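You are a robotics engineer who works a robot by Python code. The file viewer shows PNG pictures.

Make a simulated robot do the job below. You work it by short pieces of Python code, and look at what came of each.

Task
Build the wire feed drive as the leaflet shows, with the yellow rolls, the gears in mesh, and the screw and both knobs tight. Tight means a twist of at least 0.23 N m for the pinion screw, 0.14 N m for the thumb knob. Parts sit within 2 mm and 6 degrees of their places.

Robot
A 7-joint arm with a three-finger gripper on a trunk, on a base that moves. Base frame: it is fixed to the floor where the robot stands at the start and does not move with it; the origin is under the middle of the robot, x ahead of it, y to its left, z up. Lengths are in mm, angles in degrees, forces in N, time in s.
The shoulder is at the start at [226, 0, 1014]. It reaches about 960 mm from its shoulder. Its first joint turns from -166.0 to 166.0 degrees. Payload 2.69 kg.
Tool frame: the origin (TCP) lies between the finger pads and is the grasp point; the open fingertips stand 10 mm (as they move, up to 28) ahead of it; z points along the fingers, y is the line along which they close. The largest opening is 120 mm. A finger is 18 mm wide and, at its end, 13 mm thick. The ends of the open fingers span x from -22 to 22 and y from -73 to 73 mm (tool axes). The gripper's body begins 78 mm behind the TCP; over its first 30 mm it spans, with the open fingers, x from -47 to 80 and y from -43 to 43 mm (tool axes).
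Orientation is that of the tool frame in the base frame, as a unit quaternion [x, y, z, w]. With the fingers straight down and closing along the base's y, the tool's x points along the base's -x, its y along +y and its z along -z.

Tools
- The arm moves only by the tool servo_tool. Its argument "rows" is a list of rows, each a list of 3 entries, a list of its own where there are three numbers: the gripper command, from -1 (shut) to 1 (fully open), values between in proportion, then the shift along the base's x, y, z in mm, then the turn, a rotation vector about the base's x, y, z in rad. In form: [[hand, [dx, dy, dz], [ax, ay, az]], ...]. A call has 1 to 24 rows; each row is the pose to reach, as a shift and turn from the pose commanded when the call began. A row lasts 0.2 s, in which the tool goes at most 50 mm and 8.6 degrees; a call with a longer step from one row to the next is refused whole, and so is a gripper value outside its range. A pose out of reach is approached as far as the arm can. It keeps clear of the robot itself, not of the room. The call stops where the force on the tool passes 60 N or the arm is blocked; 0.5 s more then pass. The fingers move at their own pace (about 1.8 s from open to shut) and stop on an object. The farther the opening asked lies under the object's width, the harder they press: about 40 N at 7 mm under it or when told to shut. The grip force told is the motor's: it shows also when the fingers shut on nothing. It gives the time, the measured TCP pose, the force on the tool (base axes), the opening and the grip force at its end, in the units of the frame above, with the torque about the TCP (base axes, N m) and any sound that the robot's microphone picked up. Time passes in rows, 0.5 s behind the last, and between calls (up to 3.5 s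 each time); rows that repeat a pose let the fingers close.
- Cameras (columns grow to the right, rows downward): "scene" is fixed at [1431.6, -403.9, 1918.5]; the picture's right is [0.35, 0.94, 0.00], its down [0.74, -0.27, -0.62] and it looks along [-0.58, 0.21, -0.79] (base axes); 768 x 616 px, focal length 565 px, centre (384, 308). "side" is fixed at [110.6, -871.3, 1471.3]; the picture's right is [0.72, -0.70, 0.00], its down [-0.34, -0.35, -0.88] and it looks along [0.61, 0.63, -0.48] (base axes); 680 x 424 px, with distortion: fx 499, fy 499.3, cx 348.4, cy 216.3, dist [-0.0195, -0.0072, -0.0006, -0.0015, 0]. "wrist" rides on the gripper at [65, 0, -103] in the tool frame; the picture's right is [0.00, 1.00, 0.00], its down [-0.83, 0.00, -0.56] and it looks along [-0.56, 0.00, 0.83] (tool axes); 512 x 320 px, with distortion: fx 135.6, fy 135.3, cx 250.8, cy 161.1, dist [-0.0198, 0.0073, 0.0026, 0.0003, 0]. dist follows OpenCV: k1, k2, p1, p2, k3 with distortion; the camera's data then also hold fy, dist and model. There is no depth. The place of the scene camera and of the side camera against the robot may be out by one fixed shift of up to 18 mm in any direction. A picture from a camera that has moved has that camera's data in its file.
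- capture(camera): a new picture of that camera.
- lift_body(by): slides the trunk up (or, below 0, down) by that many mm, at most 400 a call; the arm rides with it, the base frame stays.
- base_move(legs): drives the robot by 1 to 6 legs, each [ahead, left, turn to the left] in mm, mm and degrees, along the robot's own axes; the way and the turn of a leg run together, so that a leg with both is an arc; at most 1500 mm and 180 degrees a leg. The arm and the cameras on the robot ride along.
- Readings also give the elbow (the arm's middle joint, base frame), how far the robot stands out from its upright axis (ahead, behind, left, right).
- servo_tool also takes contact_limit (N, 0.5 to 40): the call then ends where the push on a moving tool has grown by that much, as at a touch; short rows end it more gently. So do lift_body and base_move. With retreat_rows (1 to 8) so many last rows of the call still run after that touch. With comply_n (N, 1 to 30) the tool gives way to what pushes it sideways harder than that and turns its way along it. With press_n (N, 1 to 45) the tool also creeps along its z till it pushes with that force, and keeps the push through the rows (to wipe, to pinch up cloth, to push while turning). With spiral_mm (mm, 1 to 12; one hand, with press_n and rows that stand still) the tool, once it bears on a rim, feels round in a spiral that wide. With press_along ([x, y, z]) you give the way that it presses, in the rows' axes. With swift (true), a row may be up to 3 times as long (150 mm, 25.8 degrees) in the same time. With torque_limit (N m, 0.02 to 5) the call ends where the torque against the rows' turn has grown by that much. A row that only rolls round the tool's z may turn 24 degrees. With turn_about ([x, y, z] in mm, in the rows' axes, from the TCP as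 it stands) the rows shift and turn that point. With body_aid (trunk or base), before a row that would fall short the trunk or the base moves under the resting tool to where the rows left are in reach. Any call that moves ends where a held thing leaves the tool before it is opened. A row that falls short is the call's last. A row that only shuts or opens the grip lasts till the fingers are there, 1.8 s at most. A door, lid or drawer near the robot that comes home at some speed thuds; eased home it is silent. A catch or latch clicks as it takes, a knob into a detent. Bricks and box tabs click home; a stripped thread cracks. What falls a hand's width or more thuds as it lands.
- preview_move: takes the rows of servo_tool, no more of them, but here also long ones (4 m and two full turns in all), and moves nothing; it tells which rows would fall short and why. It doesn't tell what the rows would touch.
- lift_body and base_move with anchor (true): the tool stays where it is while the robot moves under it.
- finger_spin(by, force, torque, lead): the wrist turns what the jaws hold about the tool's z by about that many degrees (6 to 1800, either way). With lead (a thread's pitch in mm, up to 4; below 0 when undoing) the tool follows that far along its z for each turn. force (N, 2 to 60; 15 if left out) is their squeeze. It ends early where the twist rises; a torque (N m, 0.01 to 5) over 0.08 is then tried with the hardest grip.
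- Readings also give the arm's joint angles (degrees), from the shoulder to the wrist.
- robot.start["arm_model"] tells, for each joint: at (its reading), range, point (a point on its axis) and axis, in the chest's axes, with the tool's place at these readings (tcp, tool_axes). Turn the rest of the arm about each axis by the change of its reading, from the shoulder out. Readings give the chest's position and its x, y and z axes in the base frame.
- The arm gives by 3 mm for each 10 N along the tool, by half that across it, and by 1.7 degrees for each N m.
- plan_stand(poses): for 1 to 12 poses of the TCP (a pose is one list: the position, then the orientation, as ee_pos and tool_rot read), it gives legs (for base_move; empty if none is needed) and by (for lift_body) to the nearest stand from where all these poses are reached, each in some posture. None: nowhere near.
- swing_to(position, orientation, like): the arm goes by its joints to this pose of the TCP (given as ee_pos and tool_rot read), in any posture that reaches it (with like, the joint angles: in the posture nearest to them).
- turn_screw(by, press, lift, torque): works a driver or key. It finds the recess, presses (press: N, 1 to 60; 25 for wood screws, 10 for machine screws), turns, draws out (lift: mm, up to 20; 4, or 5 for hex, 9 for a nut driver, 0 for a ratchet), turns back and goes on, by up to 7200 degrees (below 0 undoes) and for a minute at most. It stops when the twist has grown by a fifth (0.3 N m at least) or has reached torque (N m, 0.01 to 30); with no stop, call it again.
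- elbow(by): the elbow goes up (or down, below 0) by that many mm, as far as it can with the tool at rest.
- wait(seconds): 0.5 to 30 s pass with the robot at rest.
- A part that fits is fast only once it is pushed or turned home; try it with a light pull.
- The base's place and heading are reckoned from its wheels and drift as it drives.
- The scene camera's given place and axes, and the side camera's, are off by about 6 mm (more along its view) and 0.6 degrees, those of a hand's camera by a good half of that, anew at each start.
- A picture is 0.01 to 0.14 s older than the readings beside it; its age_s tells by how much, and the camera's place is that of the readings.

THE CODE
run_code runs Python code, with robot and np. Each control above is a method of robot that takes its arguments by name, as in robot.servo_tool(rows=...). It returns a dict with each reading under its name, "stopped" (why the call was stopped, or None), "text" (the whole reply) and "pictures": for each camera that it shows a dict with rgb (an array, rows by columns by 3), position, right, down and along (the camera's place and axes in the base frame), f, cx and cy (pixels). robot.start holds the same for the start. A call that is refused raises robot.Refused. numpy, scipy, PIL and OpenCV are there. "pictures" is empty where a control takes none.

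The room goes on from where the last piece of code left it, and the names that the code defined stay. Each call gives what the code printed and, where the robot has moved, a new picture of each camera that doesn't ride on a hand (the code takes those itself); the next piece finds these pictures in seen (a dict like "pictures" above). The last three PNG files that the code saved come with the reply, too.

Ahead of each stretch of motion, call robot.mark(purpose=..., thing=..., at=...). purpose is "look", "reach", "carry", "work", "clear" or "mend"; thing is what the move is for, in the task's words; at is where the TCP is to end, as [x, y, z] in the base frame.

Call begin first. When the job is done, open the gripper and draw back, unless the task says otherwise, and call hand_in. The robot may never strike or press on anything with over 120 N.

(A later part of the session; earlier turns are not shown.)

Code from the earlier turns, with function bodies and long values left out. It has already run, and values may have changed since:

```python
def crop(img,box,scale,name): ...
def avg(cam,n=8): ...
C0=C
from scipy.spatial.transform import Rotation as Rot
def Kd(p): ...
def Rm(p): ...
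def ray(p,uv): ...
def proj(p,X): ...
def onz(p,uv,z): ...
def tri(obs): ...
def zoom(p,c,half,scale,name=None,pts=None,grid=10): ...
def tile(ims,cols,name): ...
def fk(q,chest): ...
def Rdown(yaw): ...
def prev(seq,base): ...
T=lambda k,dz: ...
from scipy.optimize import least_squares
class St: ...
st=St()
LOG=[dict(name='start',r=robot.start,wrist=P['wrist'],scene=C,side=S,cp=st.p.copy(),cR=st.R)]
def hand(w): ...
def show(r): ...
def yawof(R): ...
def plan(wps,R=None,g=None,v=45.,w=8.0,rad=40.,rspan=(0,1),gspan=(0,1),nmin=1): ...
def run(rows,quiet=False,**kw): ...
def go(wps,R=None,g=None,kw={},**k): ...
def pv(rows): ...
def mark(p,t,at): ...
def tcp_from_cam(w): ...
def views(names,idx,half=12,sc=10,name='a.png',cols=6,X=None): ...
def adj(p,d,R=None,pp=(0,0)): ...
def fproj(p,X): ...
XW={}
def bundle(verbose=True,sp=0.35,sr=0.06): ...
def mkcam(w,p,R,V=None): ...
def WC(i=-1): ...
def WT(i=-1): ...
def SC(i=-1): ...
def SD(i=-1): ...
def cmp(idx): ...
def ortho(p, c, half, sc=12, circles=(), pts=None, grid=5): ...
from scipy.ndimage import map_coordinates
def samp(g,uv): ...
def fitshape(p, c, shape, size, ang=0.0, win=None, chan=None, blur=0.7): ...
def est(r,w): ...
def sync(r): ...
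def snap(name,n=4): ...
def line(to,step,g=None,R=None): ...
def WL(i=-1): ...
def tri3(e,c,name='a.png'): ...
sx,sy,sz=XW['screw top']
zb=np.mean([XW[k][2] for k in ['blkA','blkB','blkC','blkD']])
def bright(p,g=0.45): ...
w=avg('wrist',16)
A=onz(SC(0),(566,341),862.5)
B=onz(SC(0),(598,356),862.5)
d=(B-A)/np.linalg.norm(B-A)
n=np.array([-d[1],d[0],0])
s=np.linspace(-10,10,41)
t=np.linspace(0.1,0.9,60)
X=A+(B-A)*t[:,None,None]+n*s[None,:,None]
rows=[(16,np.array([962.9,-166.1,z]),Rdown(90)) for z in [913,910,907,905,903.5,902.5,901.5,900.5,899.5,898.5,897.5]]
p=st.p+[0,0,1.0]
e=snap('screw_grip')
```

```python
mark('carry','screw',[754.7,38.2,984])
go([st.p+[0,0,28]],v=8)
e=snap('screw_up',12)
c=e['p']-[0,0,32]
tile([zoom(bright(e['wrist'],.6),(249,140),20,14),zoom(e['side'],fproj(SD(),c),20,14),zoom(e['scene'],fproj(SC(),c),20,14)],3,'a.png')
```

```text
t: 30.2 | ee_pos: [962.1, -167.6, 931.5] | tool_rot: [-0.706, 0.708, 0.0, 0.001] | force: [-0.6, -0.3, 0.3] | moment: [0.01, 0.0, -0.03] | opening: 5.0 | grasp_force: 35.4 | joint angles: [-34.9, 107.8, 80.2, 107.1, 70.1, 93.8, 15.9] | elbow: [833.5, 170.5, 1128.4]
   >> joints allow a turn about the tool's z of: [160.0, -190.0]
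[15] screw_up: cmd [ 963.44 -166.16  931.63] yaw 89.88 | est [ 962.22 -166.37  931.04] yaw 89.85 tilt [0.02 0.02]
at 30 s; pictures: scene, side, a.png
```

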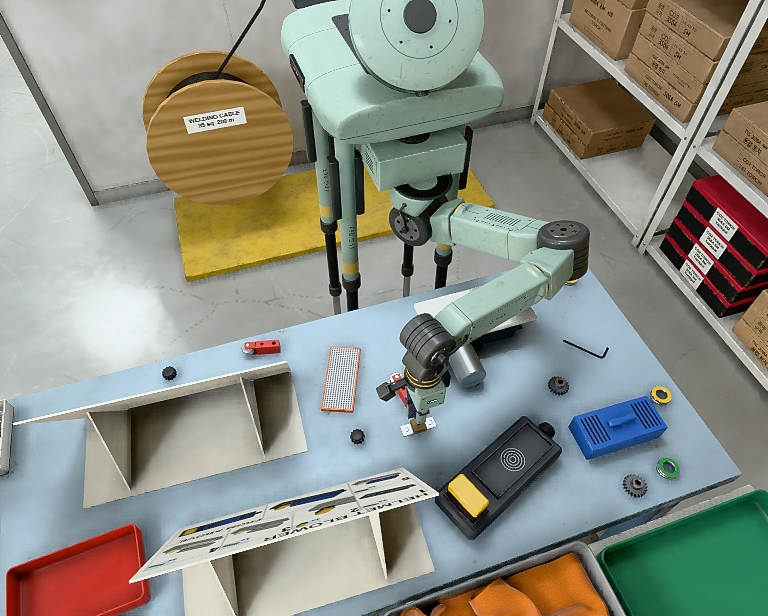

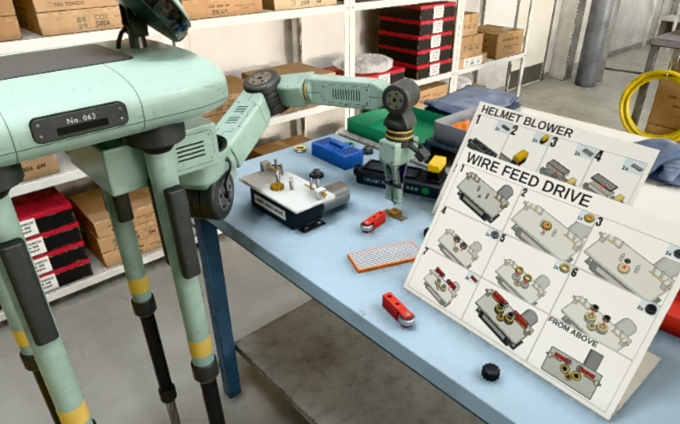

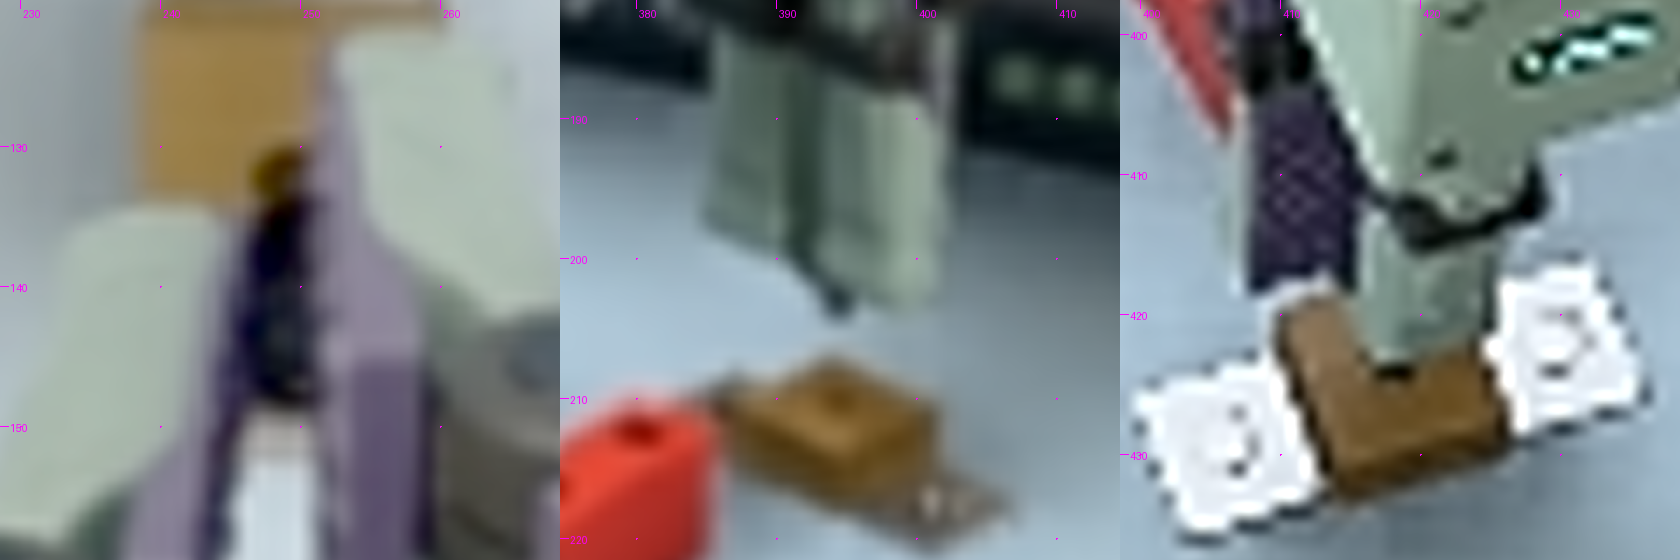

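```python
for dz in [36,37,38,39,40]:
    print(dz,onz(SD(),(394.4,203.4),e['p'][2]-dz)-e['p'])
print('block hole side',fproj(SD(),np.array([962.3,-166,874.2])))
go([(955,-160,1010),(800,0,1035),(755.3,38.2,1030),(755.3,38.2,990)],R=90,rad=35)
e=snap('screw_over_shaft',12)
tile([zoom(bright(e['wrist'],.6),(249,140),25,11),zoom(e['side'],(277,182),14,20,grid=5),zoom(e['scene'],(470,298),14,20,grid=5)],3,'a.png')
```

```text
36 [ -2.13  -1.05 -36.  ]
37 [ -0.67   0.16 -37.  ]
38 [  0.8    1.37 -38.  ]
39 [  2.27   2.59 -39.  ]
40 [  3.73   3.8  -40.  ]
block hole side [394.14 210.22]
t: 33.1 | ee_pos: [753.2, 35.4, 988.5] | tool_rot: [-0.706, 0.708, 0.0, 0.001] | force: [1.2, 1.1, -0.3] | moment: [0.0, 0.01, 0.03] | opening: 5.0 | grasp_force: 34.9 | joint angles: [-86.9, 105.8, 49.4, 141.2, 47.9, 100.5, 26.1] | elbow: [576.8, 338.7, 1133.9]
   >> joints allow a turn about the tool's z of: [160.0, -20.0]
[16] screw_over_shaft: cmd [755.3  38.2 990. ] yaw 90.00 | est [753.95  36.91 988.  ] yaw 89.91 tilt [-0.    0.01]
at 33 s; pictures: scene, side, a.png
```

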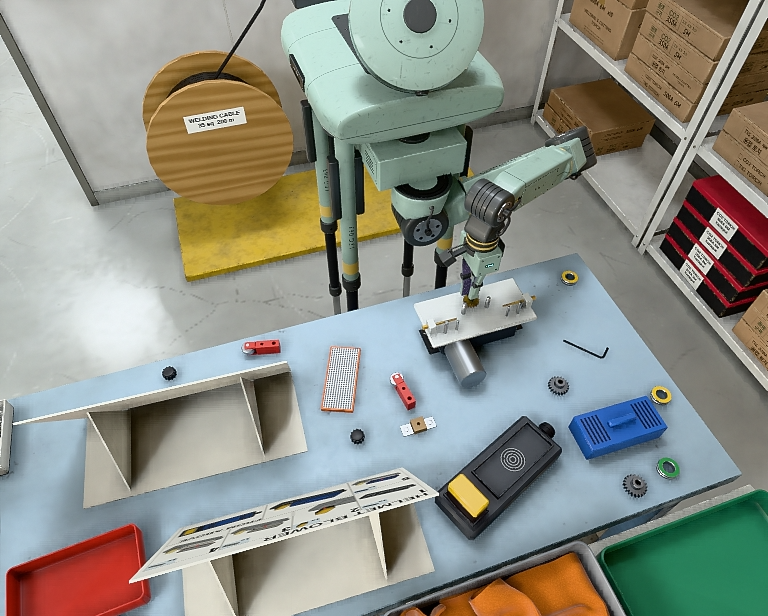

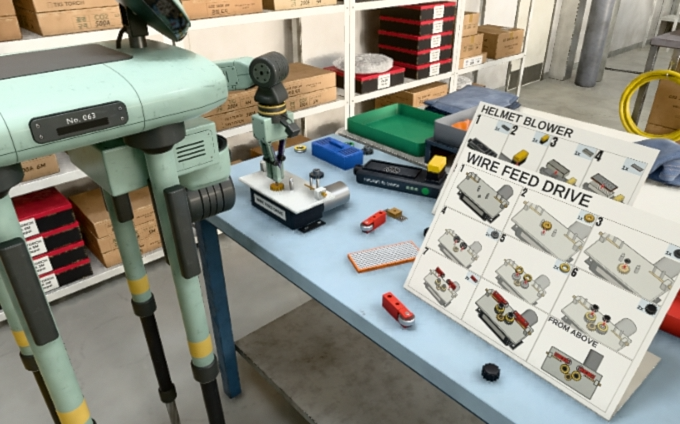

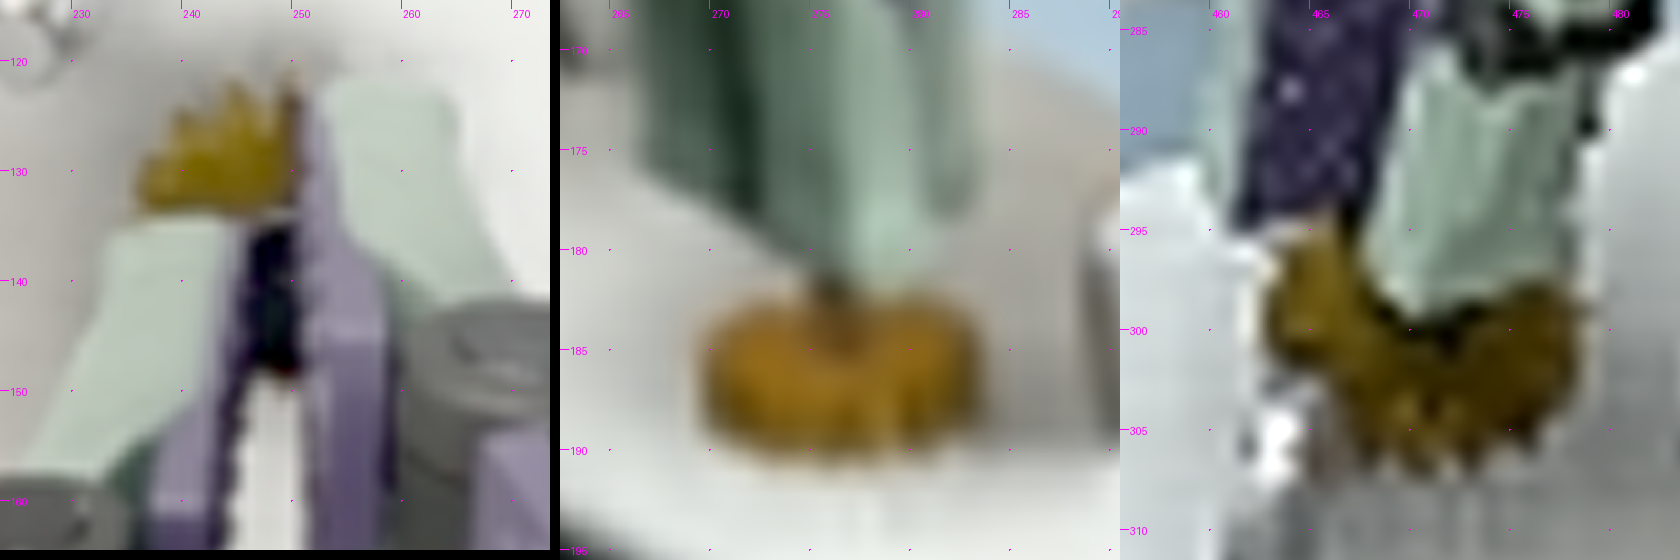

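```python
rows=[(4,np.array([755.2,38.2,z]),Rdown(90)) for z in [988,986,984.5,983.5,982.5,981.5,980.5,979.5,978.5,977.5,976.5,975.5]]
r=run(rows,contact_limit=2.5)
e=snap('screw_set',12)
tile([zoom(bright(e['wrist'],.6),(249,140),25,11),zoom(e['side'],(277,182),14,20,grid=5),ortho(WC(),XW['shaft top'],35,8,circles=[18]),ortho(WC(10),XW['shaft top'],35,8,circles=[18])],2,'a.png')
```

```text
(synced)
t: 35.7 | ee_pos: [756.2, 37.8, 977.9] | tool_rot: [-0.707, 0.707, 0.0, 0.001] | force: [-1.1, -0.1, 1.0] | moment: [0.02, 0.04, -0.02] | opening: 5.0 | grasp_force: 35.2 | joint angles: [-87.2, 104.8, 50.7, 142.3, 49.5, 100.0, 26.2] | elbow: [574.9, 339.9, 1129.8]
   >> joints allow a turn about the tool's z of: [150.0, -30.0]
   >> stopped in row 11: the force on the tool changed by as much as was asked; the commanded pose now lies on the row's line, as far along as the tool got
   STOPPED stopped in row 11: the force on the tool changed by as much as was asked; the commanded pose now lies on the row's line, as far along as the tool got
[17] screw_set: cmd [755.27  39.42 977.88] yaw 90.00 | est [755.27  39.42 977.88] yaw 90.00 tilt [0.05 0.  ]
at 36 s; pictures: scene, side, a.png
```

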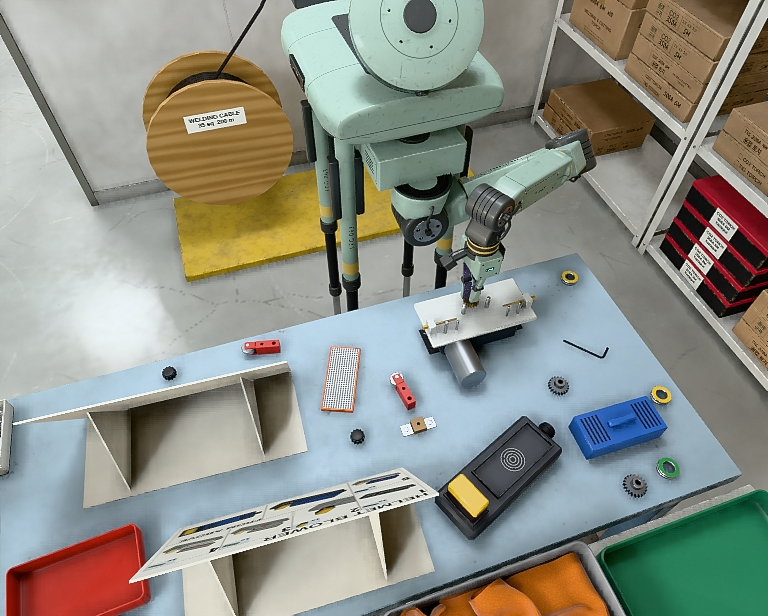

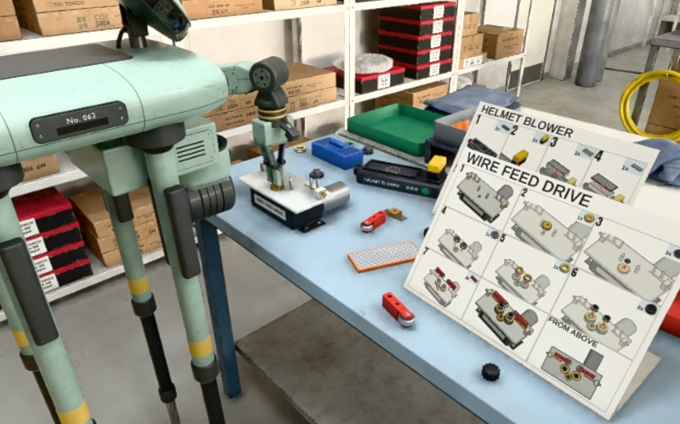

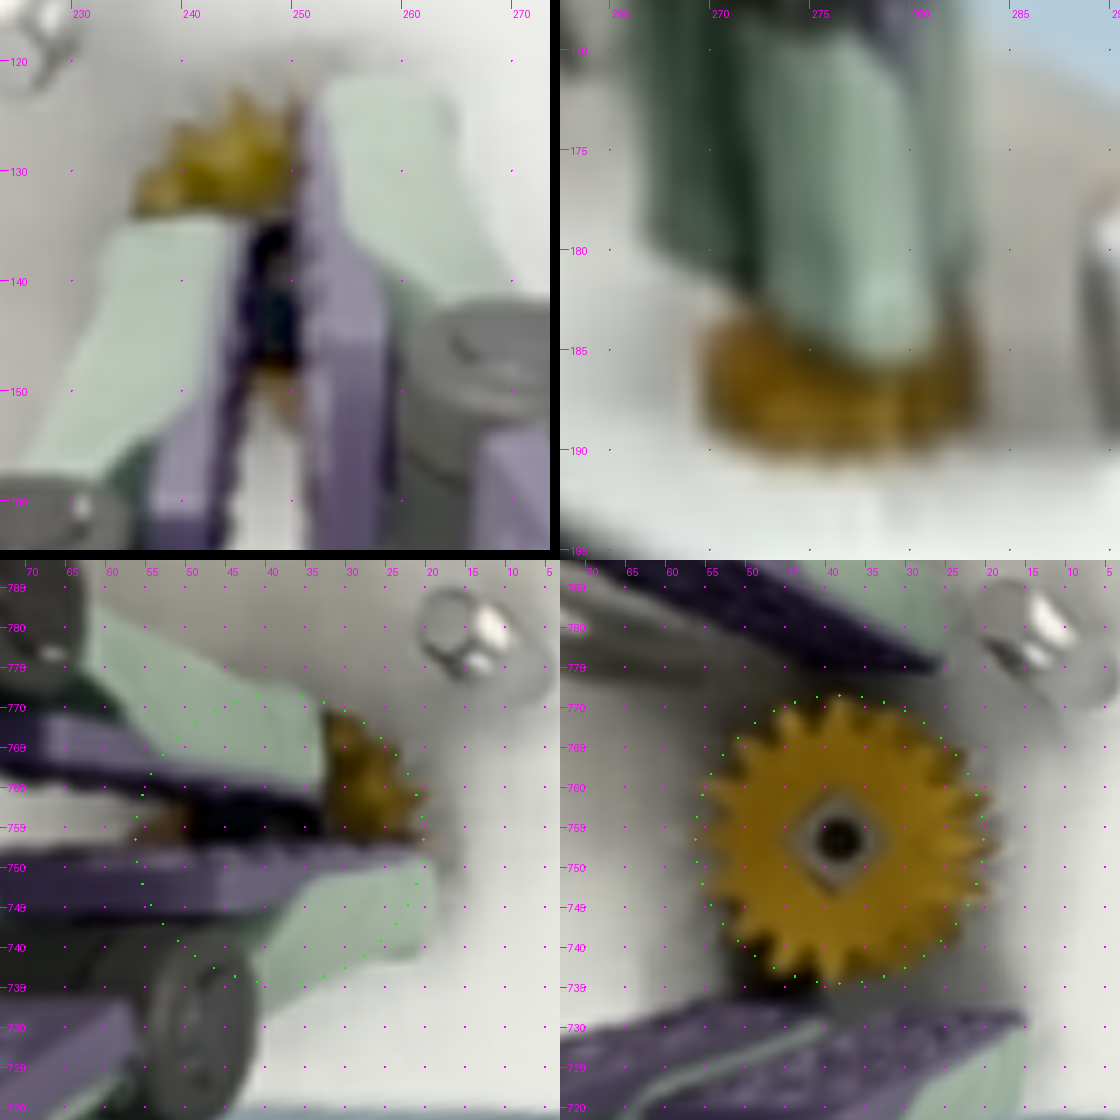

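```python
for a in [-140,-100,20,40,60,90,120,150,180,190]:
    print(a,robot.preview_move(rows=[[hand(4),[0,0,0],[0,0,float(np.radians(a*k/10))]] for k in range(1,11)])['text'])
print(st.r['text'])
crop(LOG[-1]['scene']['rgb'],(370,120,600,340),5,'a.png')
crop(LOG[-1]['side']['rgb'],(150,30,350,230),5,'b.png')
```

```text
-140 every row is in reach
-100 every row is in reach
20 every row is in reach
40 every row is in reach
60 every row is in reach
90 every row is in reach
120 every row is in reach
150 every row is in reach
180 every row is in reach
190 every row is in reach
t: 35.7
ee_pos: [756.2, 37.8, 977.9]
tool_rot: [-0.707, 0.707, 0.0, 0.001]
force: [-1.1, -0.1, 1.0]
moment: [0.02, 0.04, -0.02]
opening: 5.0
grasp_force: 35.2
joint angles: [-87.2, 104.8, 50.7, 142.3, 49.5, 100.0, 26.2]
elbow: [574.9, 339.9, 1129.8]
joints allow a turn about the tool's z of: [150.0, -30.0]
trunk travel left (down, up): [-592.0, 21.0]
robot x, y, heading: [304.9, -0.2, 0.0]
stands out: [496.0, 306.0, 410.0, 306.0]
chest position: [433.5, 1.0, 1014.8]
chest axes: [[1.0, 0.004, 0.0], [-0.004, 1.0, 0.0], [0.0, 0.0, 1.0]]
stopped in row 11: the force on the tool changed by as much as was asked; the commanded pose now lies on the row's line, as far along as the tool got
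at 36 s; pictures: scene, side, a.png, b.png
```

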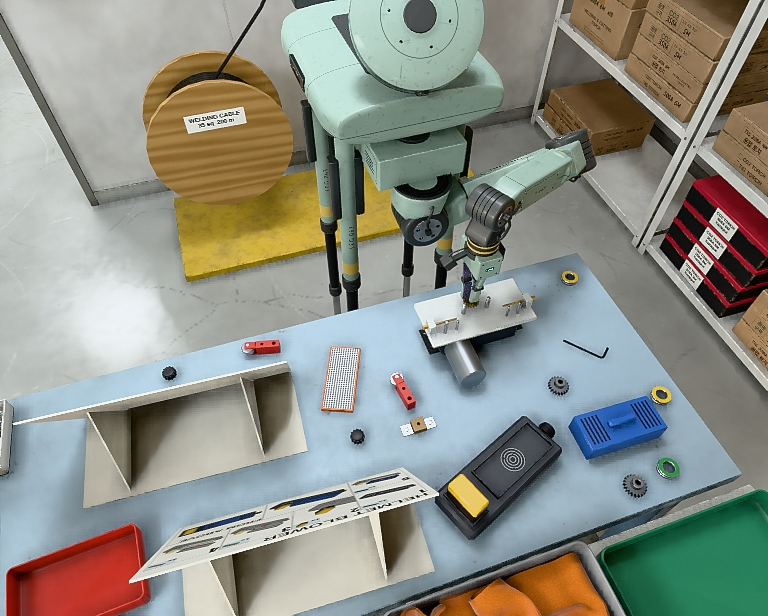

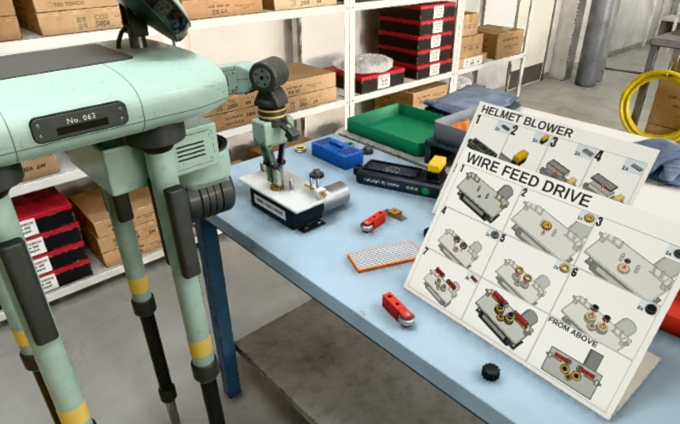

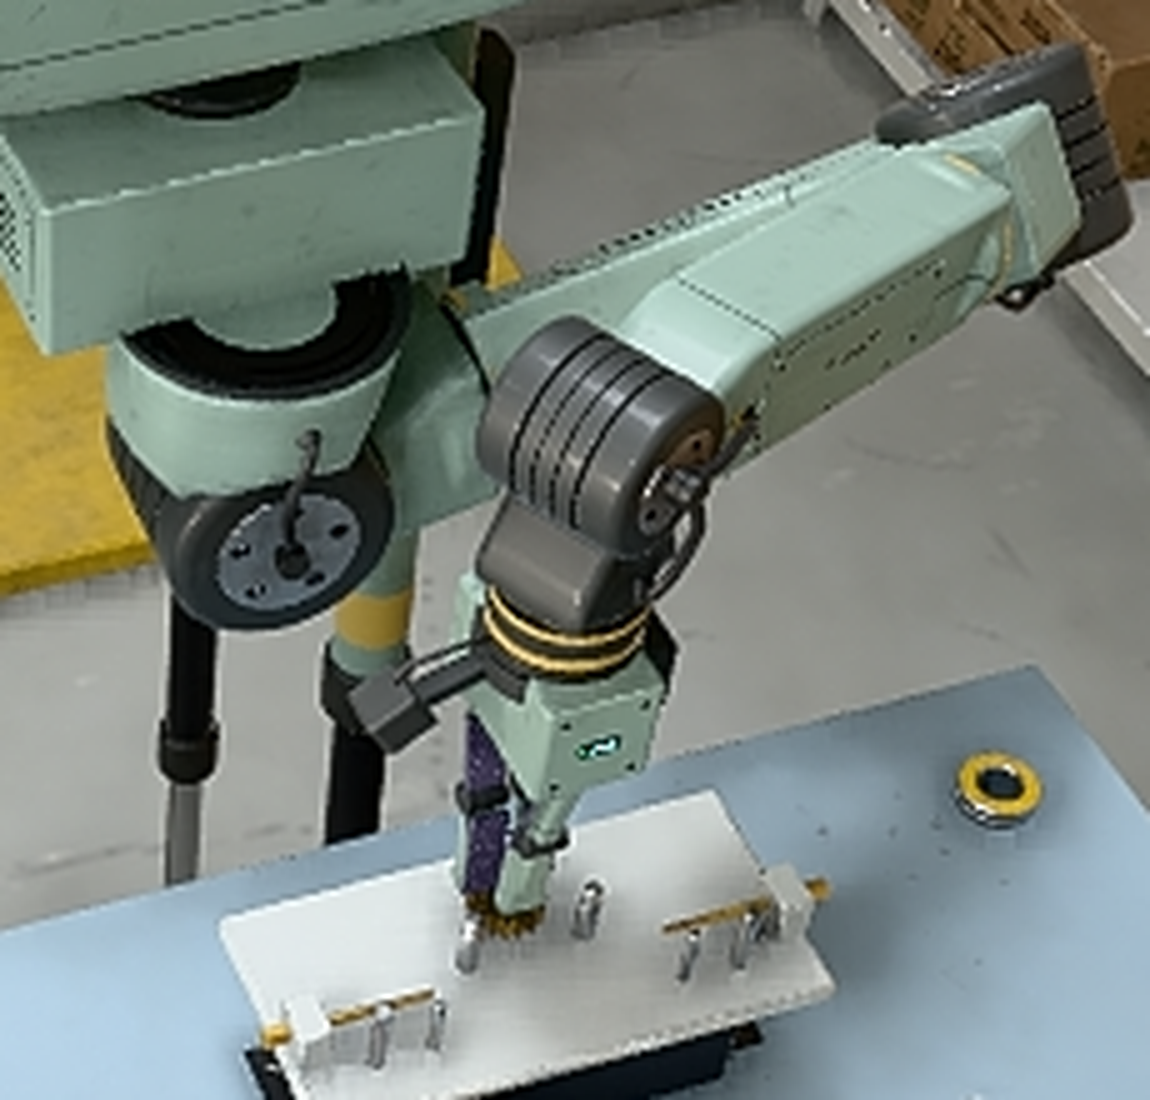

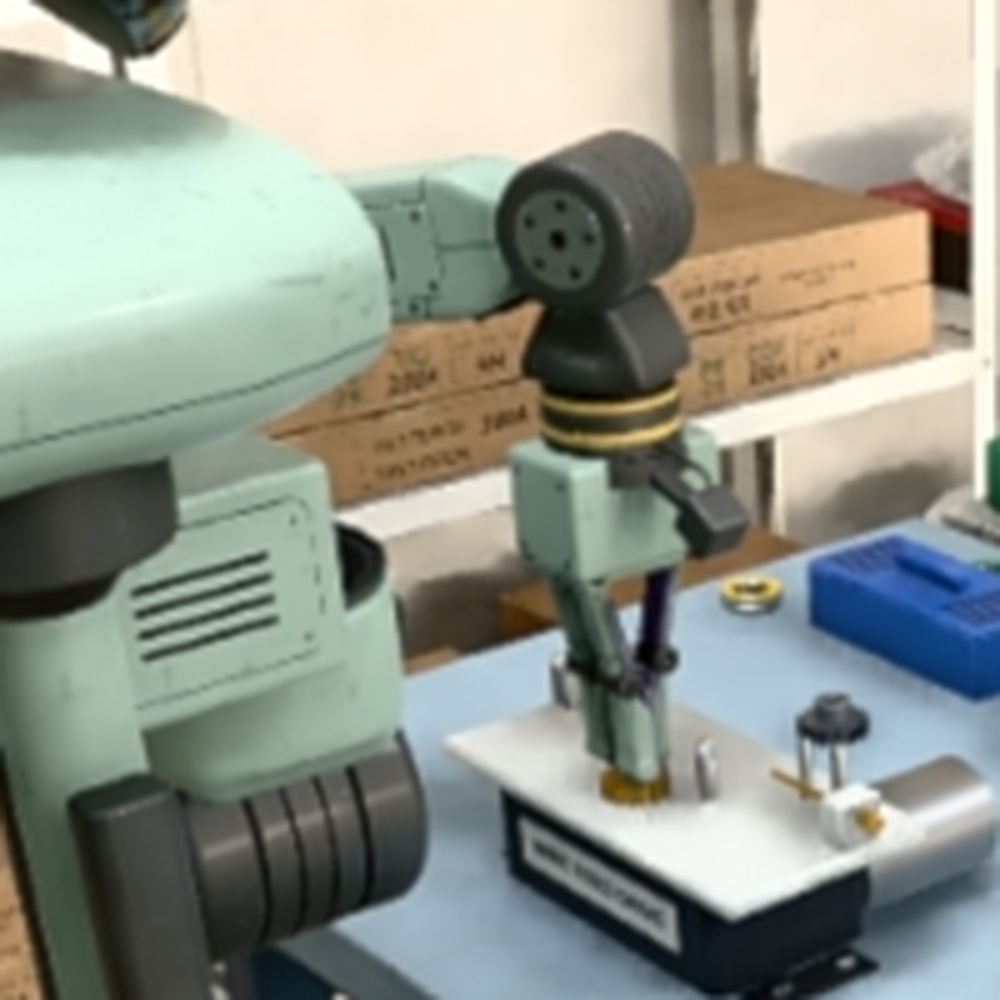

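```python
def run(rows,quiet=False,**kw):
    r=None
    for k in range(0,len(rows),24):
        ch=rows[k:k+24];p0,R0=st.p.copy(),st.R
        rr=[[hand(g),[float(x) for x in p-st.p],[float(x) for x in (R*st.R.inv()).as_rotvec()]] for g,p,R in ch]
        r=robot.servo_tool(rows=rr,**kw); st.r=r; st.g=ch[-1][0]
        st.p=np.array(ch[-1][1],float);st.R=ch[-1][2]
        if r['stopped'] and "row's line" in r['stopped'] and 'retreat_rows' not in kw and 'torque_limit' not in kw:
            sync(r);Ps=[p0]+[c[1] for c in ch];Rs=[R0]+[c[2] for c in ch];best=None
            for i in range(len(ch)):
                d=Ps[i+1]-Ps[i];s=np.clip((st.p-Ps[i])@d/(d@d+1e-9),0,1);q=Ps[i]+s*d;dd=np.linalg.norm(q-st.p)
                if best is None or dd<best[0]:best=(dd,q,Rot.from_rotvec(s*(Rs[i+1]*Rs[i].inv()).as_rotvec())*Rs[i])
            st.p,st.R=best[1],best[2];break
        if r['stopped'] or 'press_n' in kw or 'comply_n' in kw or np.linalg.norm(st.p-r['ee_pos'])>9:
            sync(r); print('   (synced)'); break
    if not quiet: show(r)
    return r
st.p=np.array([755.2,38.2,977.9]);st.R=Rdown(90)
def twist(deg,dz=0.,ecc=0.,g=None,step=20.,pre=0.,pre_rows=(),quiet=False,shift=(0,0),**kw):
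    # turn about a vertical axis that lies ecc along the tool's +y from the TCP
    a=st.R.apply([0,ecc,0]);n=int(np.ceil(abs(deg)/step));g=st.g if g is None else g
    rows=[[hand(x),[0,0,0],[0,0,0]] for x in pre_rows]
    for i in range(1,n+1):
        rows.append([hand(g),[float(shift[0]*i/n),float(shift[1]*i/n),float(pre*min(1,i/2)+dz*i/n)],[0,0,float(np.radians(deg*i/n))]])
    if ecc: kw['turn_about']=[float(x) for x in a]
    r=robot.servo_tool(rows=rows,**kw);st.r=r;st.g=g;s=1.
    if r['stopped']:
        _,Re=est(r,robot.capture(camera='wrist')['pictures']['wrist'])
        d=((yawof(Re)-yawof(st.R))*np.sign(deg)+15)%360-15;s=d/abs(deg);print('   turned',round(d,1))
    Rz=Rot.from_euler('z',deg*s,degrees=True)
    st.p=st.p+a-Rz.apply(a)+[shift[0]*s,shift[1]*s,pre*min(1,s*n/2)+dz*s];st.R=Rz*st.R
    if not quiet: show(r)
    return r
mark('work','screw',[753.4,38.2,975])
try:
    r=twist(-135,dz=-0.375,pre=-1.0,ecc=1.8,step=15,torque_limit=0.2)
except robot.Refused as ex:
    print('refused',ex)
e=snap('screw_t1')
tri3(e,XW['shaft top'])
```

```text
t: 38.0 | ee_pos: [751.8, 37.4, 977.8] | tool_rot: [0.384, 0.923, 0.001, 0.001] | force: [1.1, 4.4, -0.2] | moment: [0.08, -0.02, 0.01] | opening: 5.0 | grasp_force: 35.1 | joint angles: [-82.5, 99.3, 48.8, 142.8, 50.5, 105.3, 156.1] | elbow: [605.0, 343.5, 1094.6]
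   >> joints allow a turn about the tool's z of: [20.0, -50.0]
[18] screw_t1: cmd [752.13  36.93 976.52] yaw 315.00 | est [751.8   38.36 977.4 ] yaw 314.89 tilt [0.13 0.08]
at 38 s; pictures: scene, side, a.png
```

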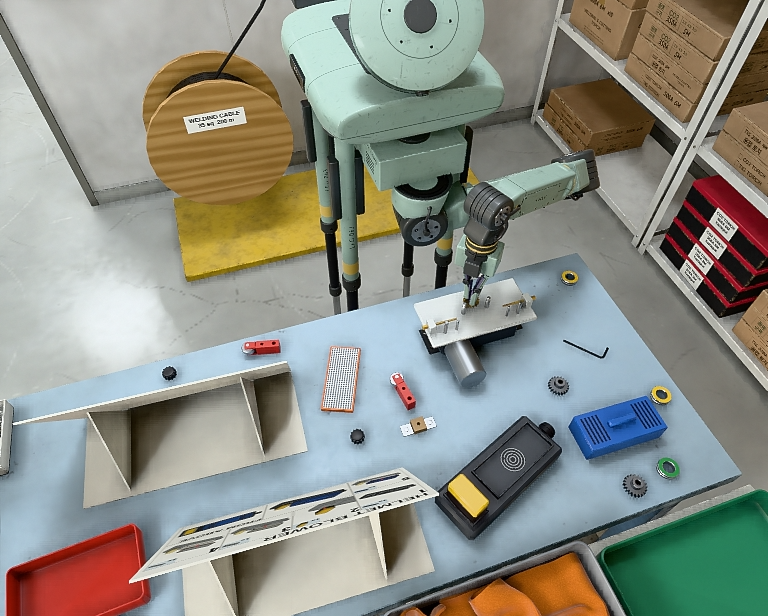

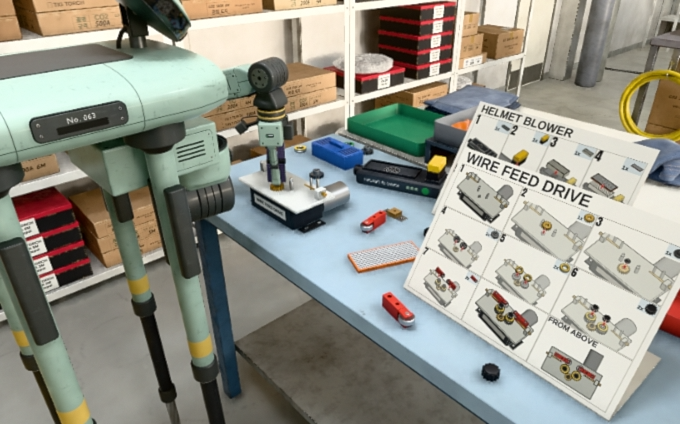

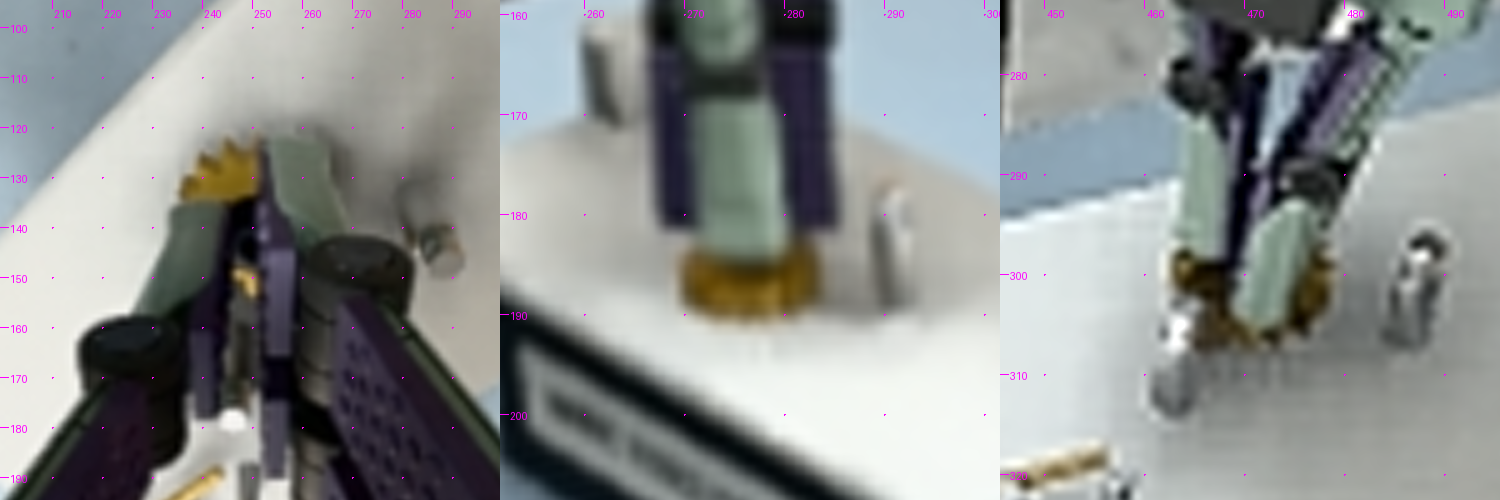

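```python
print(robot.preview_move(rows=[[hand(16),[0,0,0],[0,0,float(np.radians(285*k/15))]] for k in range(1,16)])['text'])
r=twist(285,dz=0.6,ecc=1.8,g=16,pre_rows=[16],step=22,shift=(0.1,0.5))
e=snap('screw_b1',8)
print(fitshape(WC(),XW['shaft top']+[0,0,3.5],'disc',17,chan=[1,0,0]))
tri3(e,XW['shaft top'])
```

```text
every row is in reach
t: 41.9 | ee_pos: [750.7, 38.9, 977.4] | tool_rot: [0.866, 0.5, 0.001, 0.002] | force: [-0.2, 0.6, 0.4] | moment: [0.0, -0.03, -0.01] | opening: 16.3 | grasp_force: 0.0 | joint angles: [-93.5, 110.8, 51.1, 143.0, 46.9, 93.7, -118.2] | elbow: [540.9, 329.3, 1162.7]
   >> joints allow a turn about the tool's z of: [310.0, 0.0]
[19] screw_b1: cmd [751.94  39.6  977.12] yaw 240.00 | est [750.47  39.11 977.57] yaw 239.99 tilt [ 0.25 -0.2 ]
[768.33  49.27  51.07   0.    -0.    24.03]
at 42 s; pictures: scene, side, a.png
```

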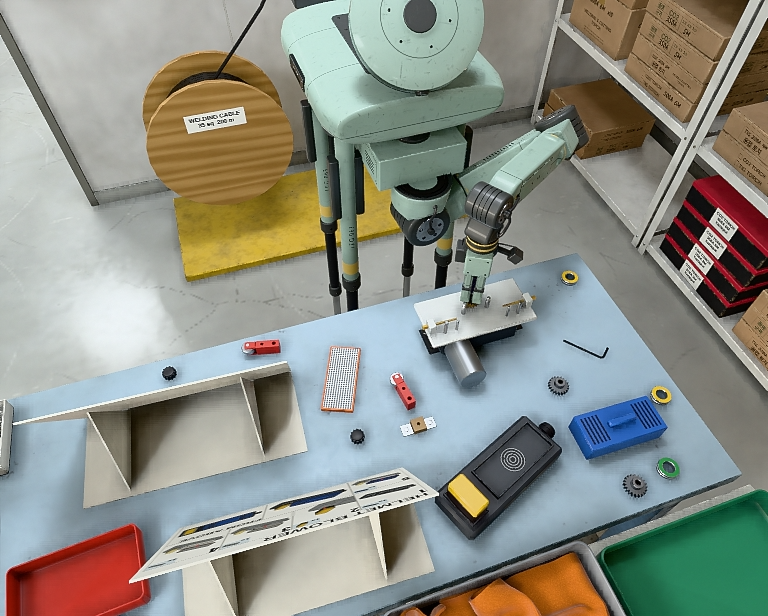

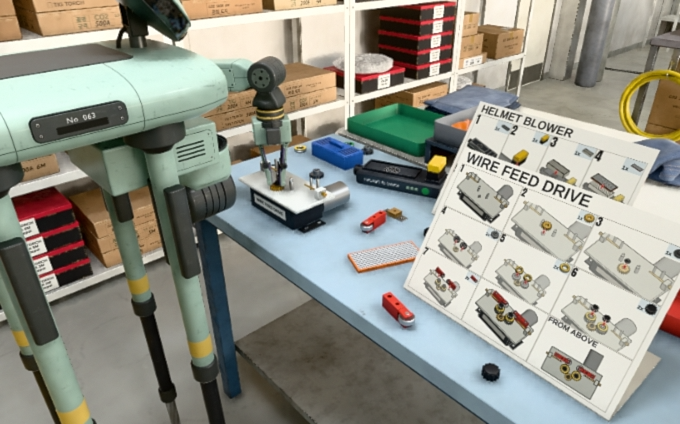

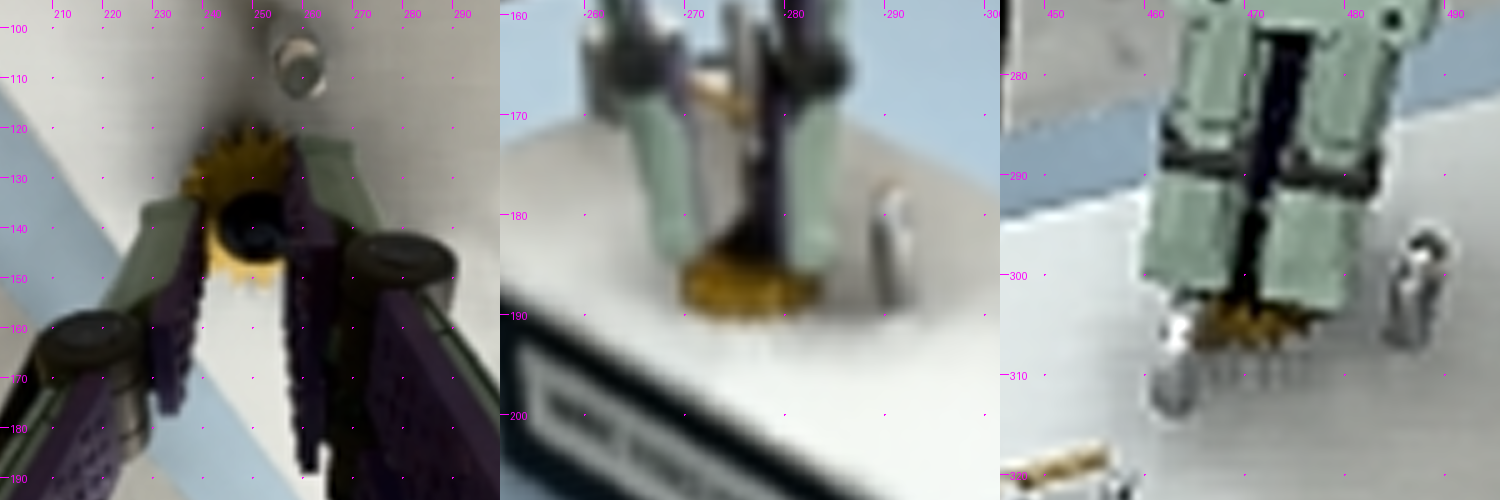

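```python
def edgefit(p,c,rad,arcs,chan=(1,0,0),sign=1,win=2.5,fixr=False,ret=False):
    g=p['rgb'].astype(float)@np.array(chan,float);c=np.array(c,float);x=np.array([c[0],c[1],rad])
    th=np.radians(np.concatenate([np.arange(a,b,3.) for a,b in arcs]))
    for it in range(3):
        rs=x[2]+np.linspace(-win,win,61)
        X=np.stack([x[0]+np.cos(th)[:,None]*rs,x[1]+np.sin(th)[:,None]*rs,np.full((len(th),61),c[2])],-1)
        uv=fproj(p,X);I=map_coordinates(g,[uv[...,1],uv[...,0]],order=3,mode='nearest');G=np.gradient(I,axis=1);G=abs(G) if sign==0 else G*sign
        k=G.argmax(1);Q=X[np.arange(len(th)),k][:,:2]
        sol=least_squares(lambda y:np.r_[np.hypot(*(Q-y[:2]).T)-y[2],(y[2]-rad)*(30 if fixr else 0.01)],x,loss='cauchy',f_scale=.3);x=sol.x
        if fixr:x[2]=rad
    return (np.r_[x,np.median(abs(sol.fun))],Q) if ret else np.r_[x,np.median(abs(sol.fun))]
def flange(i=-1,z=None):
    z=-28.5 if z is None else z
    return edgefit(WL(i),[-1.5,0,z],8.6,[(45,125),(-125,-45)])
print('in block',flange(13,875.3-LOG[13]['p'][2]),'now',flange(19))
r=twist(-285,dz=-0.8,pre=-0.3,ecc=1.8,g=4,pre_rows=[4],step=22,torque_limit=0.15)
e=snap('screw_t2')
tri3(e,XW['shaft top'])
```

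```text
in block [-0.51  0.4   8.85  0.09] now [-2.58 -1.75  8.58  0.08]
t: 45.6 | ee_pos: [752.0, 36.8, 977.9] | tool_rot: [0.381, 0.924, 0.001, 0.002] | force: [1.0, 2.6, 4.7] | moment: [0.08, -0.02, 0.0] | opening: 6.1 | grasp_force: 7.3 | joint angles: [-83.3, 100.2, 49.1, 142.8, 50.4, 104.5, 156.5] | elbow: [599.8, 344.9, 1102.1]
   >> joints allow a turn about the tool's z of: [20.0, -40.0]
[20] screw_t2: cmd [752.23  37.43 976.02] yaw 315.00 | est [752.04  37.36 977.04] yaw 315.20 tilt [0.17 0.06]
at 46 s; pictures: scene, side, a.png
```

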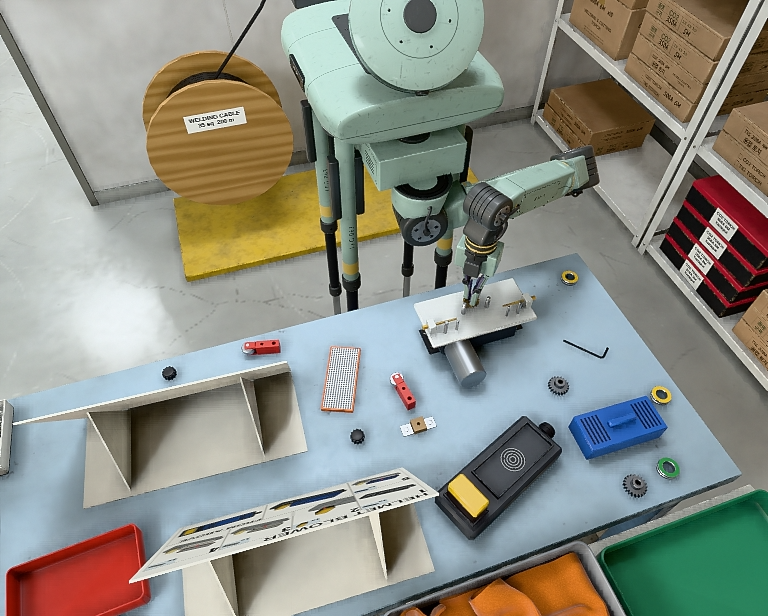

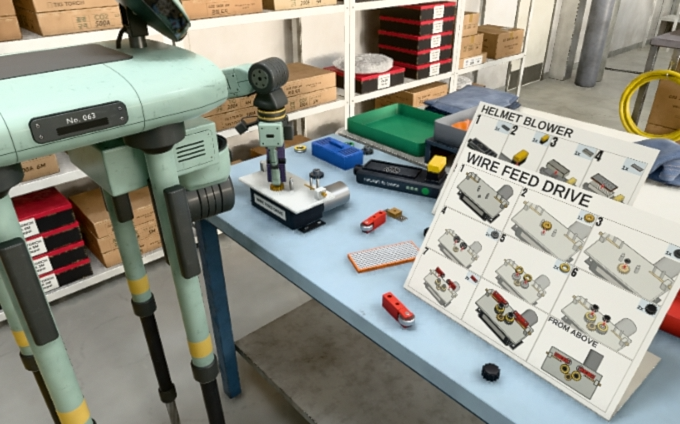

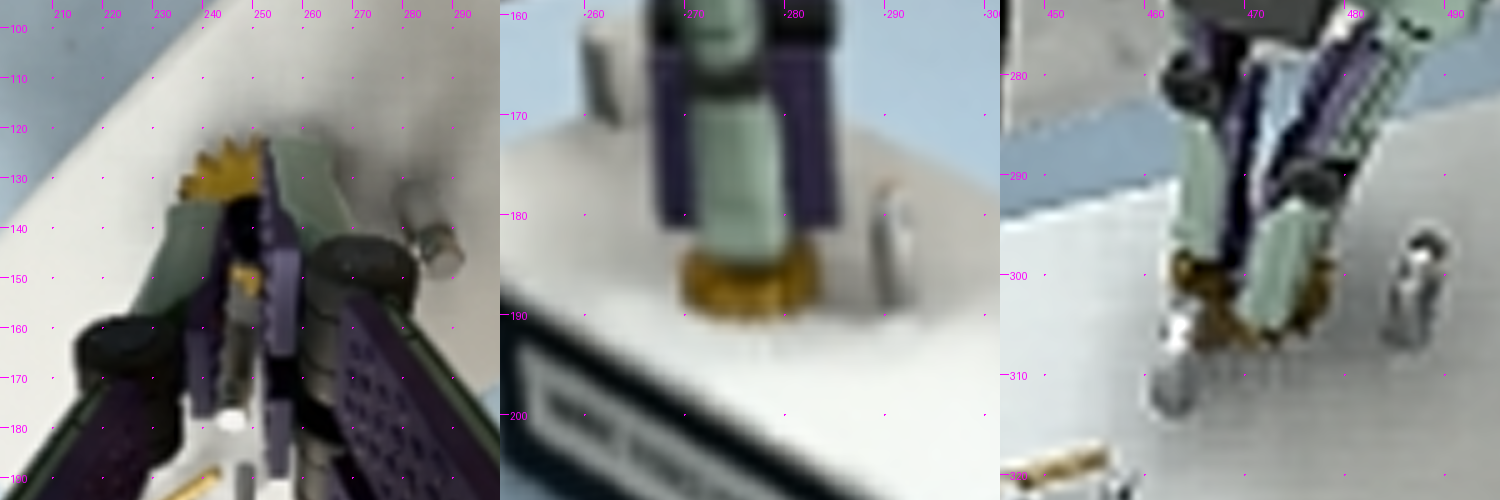

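```python
r=twist(285,dz=0.5,ecc=1.8,g=16,pre_rows=[16],step=22,shift=(0.5,0.5))
e=snap('screw_b2',8)
print(flange(19),flange(21))
def flW(i,z): 
    y=yawof(LOG[i]['R'])-90
    return edgefit(WC(i),[753.4,38.2,z],8.6,[(45+y,125+y),(-125+y,-45+y)])
print(flW(19,949),flW(21,949))
tile([zoom(bright(LOG[i]['wrist'],.6),(249,135),22,12,grid=5) for i in (19,21)]+[zoom(LOG[i]['side'],(277,182),12,22,grid=5) for i in (19,21)],2,'a.png')
for i in (19,21): print(LOG[i]['wrist']['rgb'][116:156,248:251,0].mean(1).round())
```

```text
t: 49.5 | ee_pos: [751.5, 40.1, 976.8] | tool_rot: [0.865, 0.502, 0.001, 0.002] | force: [-0.4, 0.3, 0.6] | moment: [0.02, -0.02, 0.03] | opening: 15.8 | grasp_force: 0.1 | joint angles: [-94.0, 111.5, 51.5, 142.9, 46.9, 93.1, -117.7] | elbow: [537.9, 327.9, 1169.9]
   >> joints allow a turn about the tool's z of: [300.0, 0.0]
[21] screw_b2: cmd [752.44  40.1  976.52] yaw 240.00 | est [751.56  39.77 976.74] yaw 240.23 tilt [ 0.19 -0.14]
[-2.58 -1.75  8.58  0.08] [-2.37 -0.01  8.85  0.09]
[753.68  39.21   8.59   0.08] [753.89  38.86   8.79   0.08]
[ 70.  64.  58.  53.  53.  52.  54.  55.  60.  62.  60.  58.  53.  49.  47.  46.  42.  24.   6.   1.   1.   1.   2.   2.   5.  10.  12.  12.   7.
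  11.  34. 114. 211. 216. 201. 196. 199. 203. 207. 214.]
[ 74.  68.  63.  58.  56.  54.  55.  57.  59.  62.  68.  68.  66.  62.  56.  53.  50.  46.  32.  12.   3.   2.   4.   5.   6.  19.  33.  45.  37.
  18.  20.  43.  78. 155. 215. 216. 205. 202. 201. 206.]
at 50 s; pictures: scene, side, a.png
```

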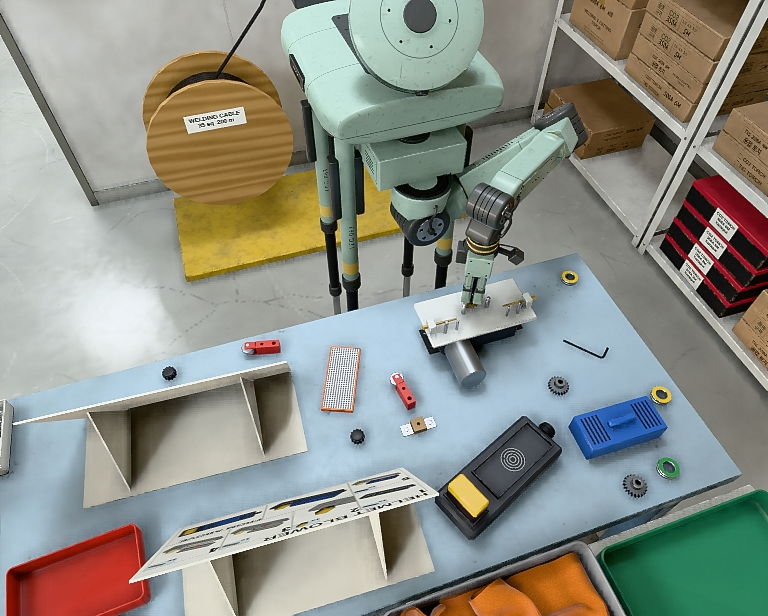

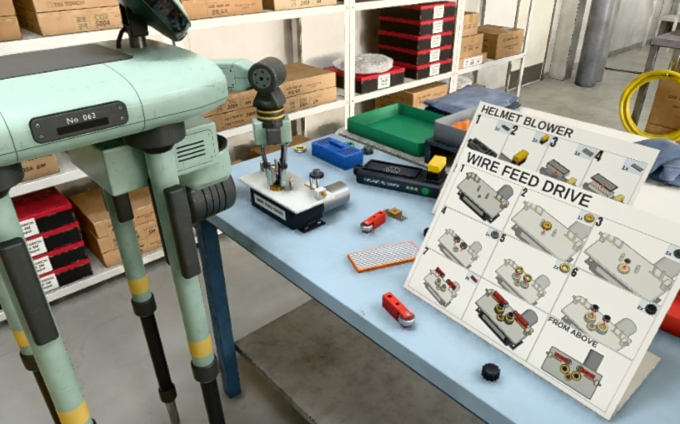

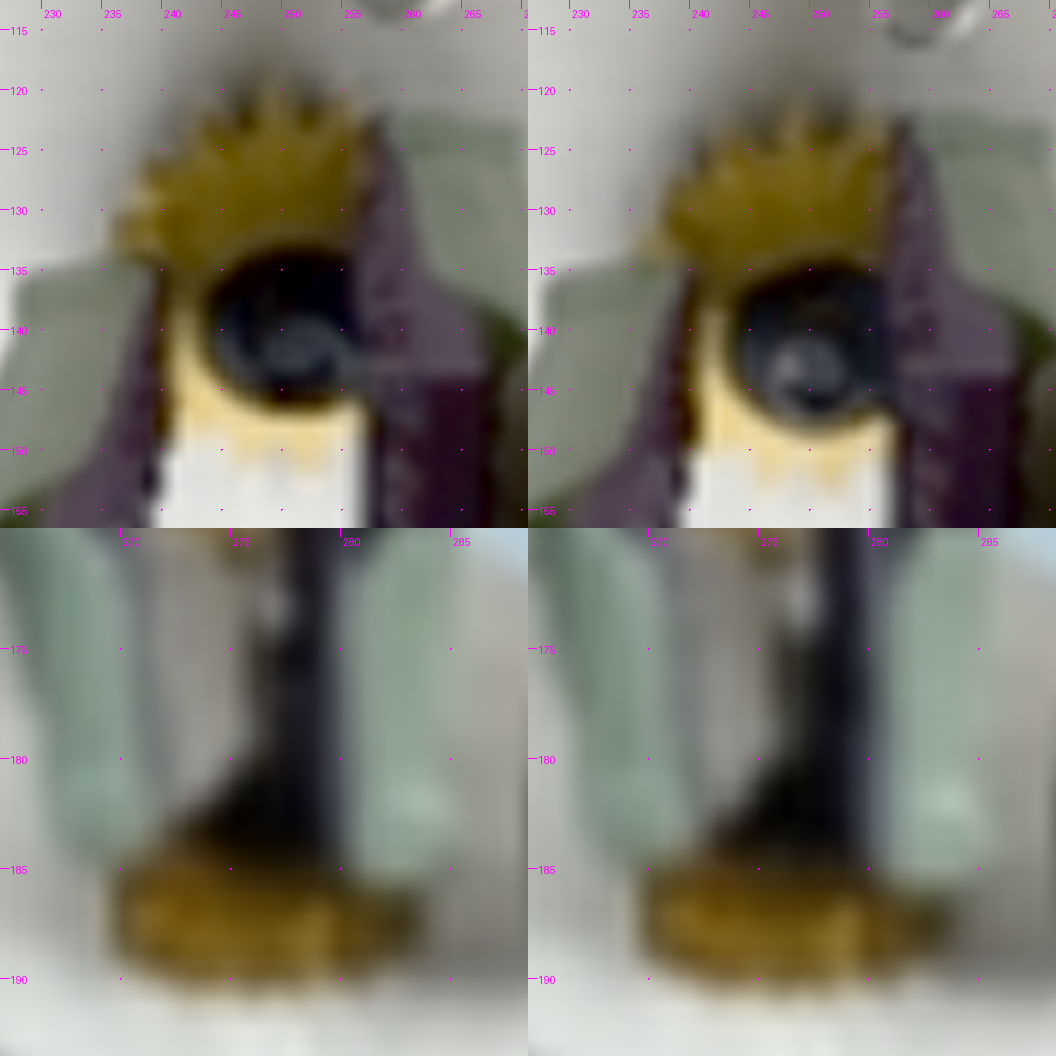

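```python
r=twist(-285,dz=-0.8,pre=-1.0,ecc=1.8,g=0,pre_rows=[0,0],step=20,torque_limit=0.15,shift=(-0.2,0))
e=snap('screw_t3')
if not r['stopped']:
    p=st.p.copy()
    r=run([(0,p+[0,0,1.3],st.R),(0,p+[0,0,2.6],st.R),(0,p+[0,0,2.6],st.R),(0,p+[0,0,2.6],st.R)])
    e=snap('screw_pull')
tri3(e,XW['shaft top'])
```

```text
t: 54.0 | ee_pos: [752.0, 36.4, 977.1] | tool_rot: [0.382, 0.924, 0.0, 0.001] | force: [0.1, 0.0, 5.7] | moment: [-0.08, 0.02, 0.01] | opening: 5.1 | grasp_force: 38.7 | joint angles: [-81.6, 97.8, 48.7, 143.0, 51.1, 106.5, 155.0] | elbow: [609.1, 345.3, 1087.2]
   >> joints allow a turn about the tool's z of: [20.0, -50.0]
[22] screw_t3: cmd [752.53  37.93 974.73] yaw 315.00 | est [752.03  37.25 976.6 ] yaw 314.97 tilt [ 0.15 -0.03]
t: 54.8 | ee_pos: [752.0, 36.4, 977.1] | tool_rot: [0.383, 0.924, 0.0, 0.002] | force: [3.3, -1.6, -0.4] | moment: [-0.09, -0.11, 0.01] | opening: 5.1 | grasp_force: 38.5 | joint angles: [-81.6, 97.7, 48.5, 143.0, 51.0, 106.5, 155.0] | elbow: [609.1, 345.3, 1087.2]
   >> mean force: [2.63, -1.61, 0.19]
   >> joints allow a turn about the tool's z of: [20.0, -50.0]
[23] screw_pull: cmd [752.53  37.93 977.33] yaw 315.00 | est [752.1   37.08 976.67] yaw 314.92 tilt [ 0.22 -0.05]
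at 55 s; pictures: scene, side, a.png
```

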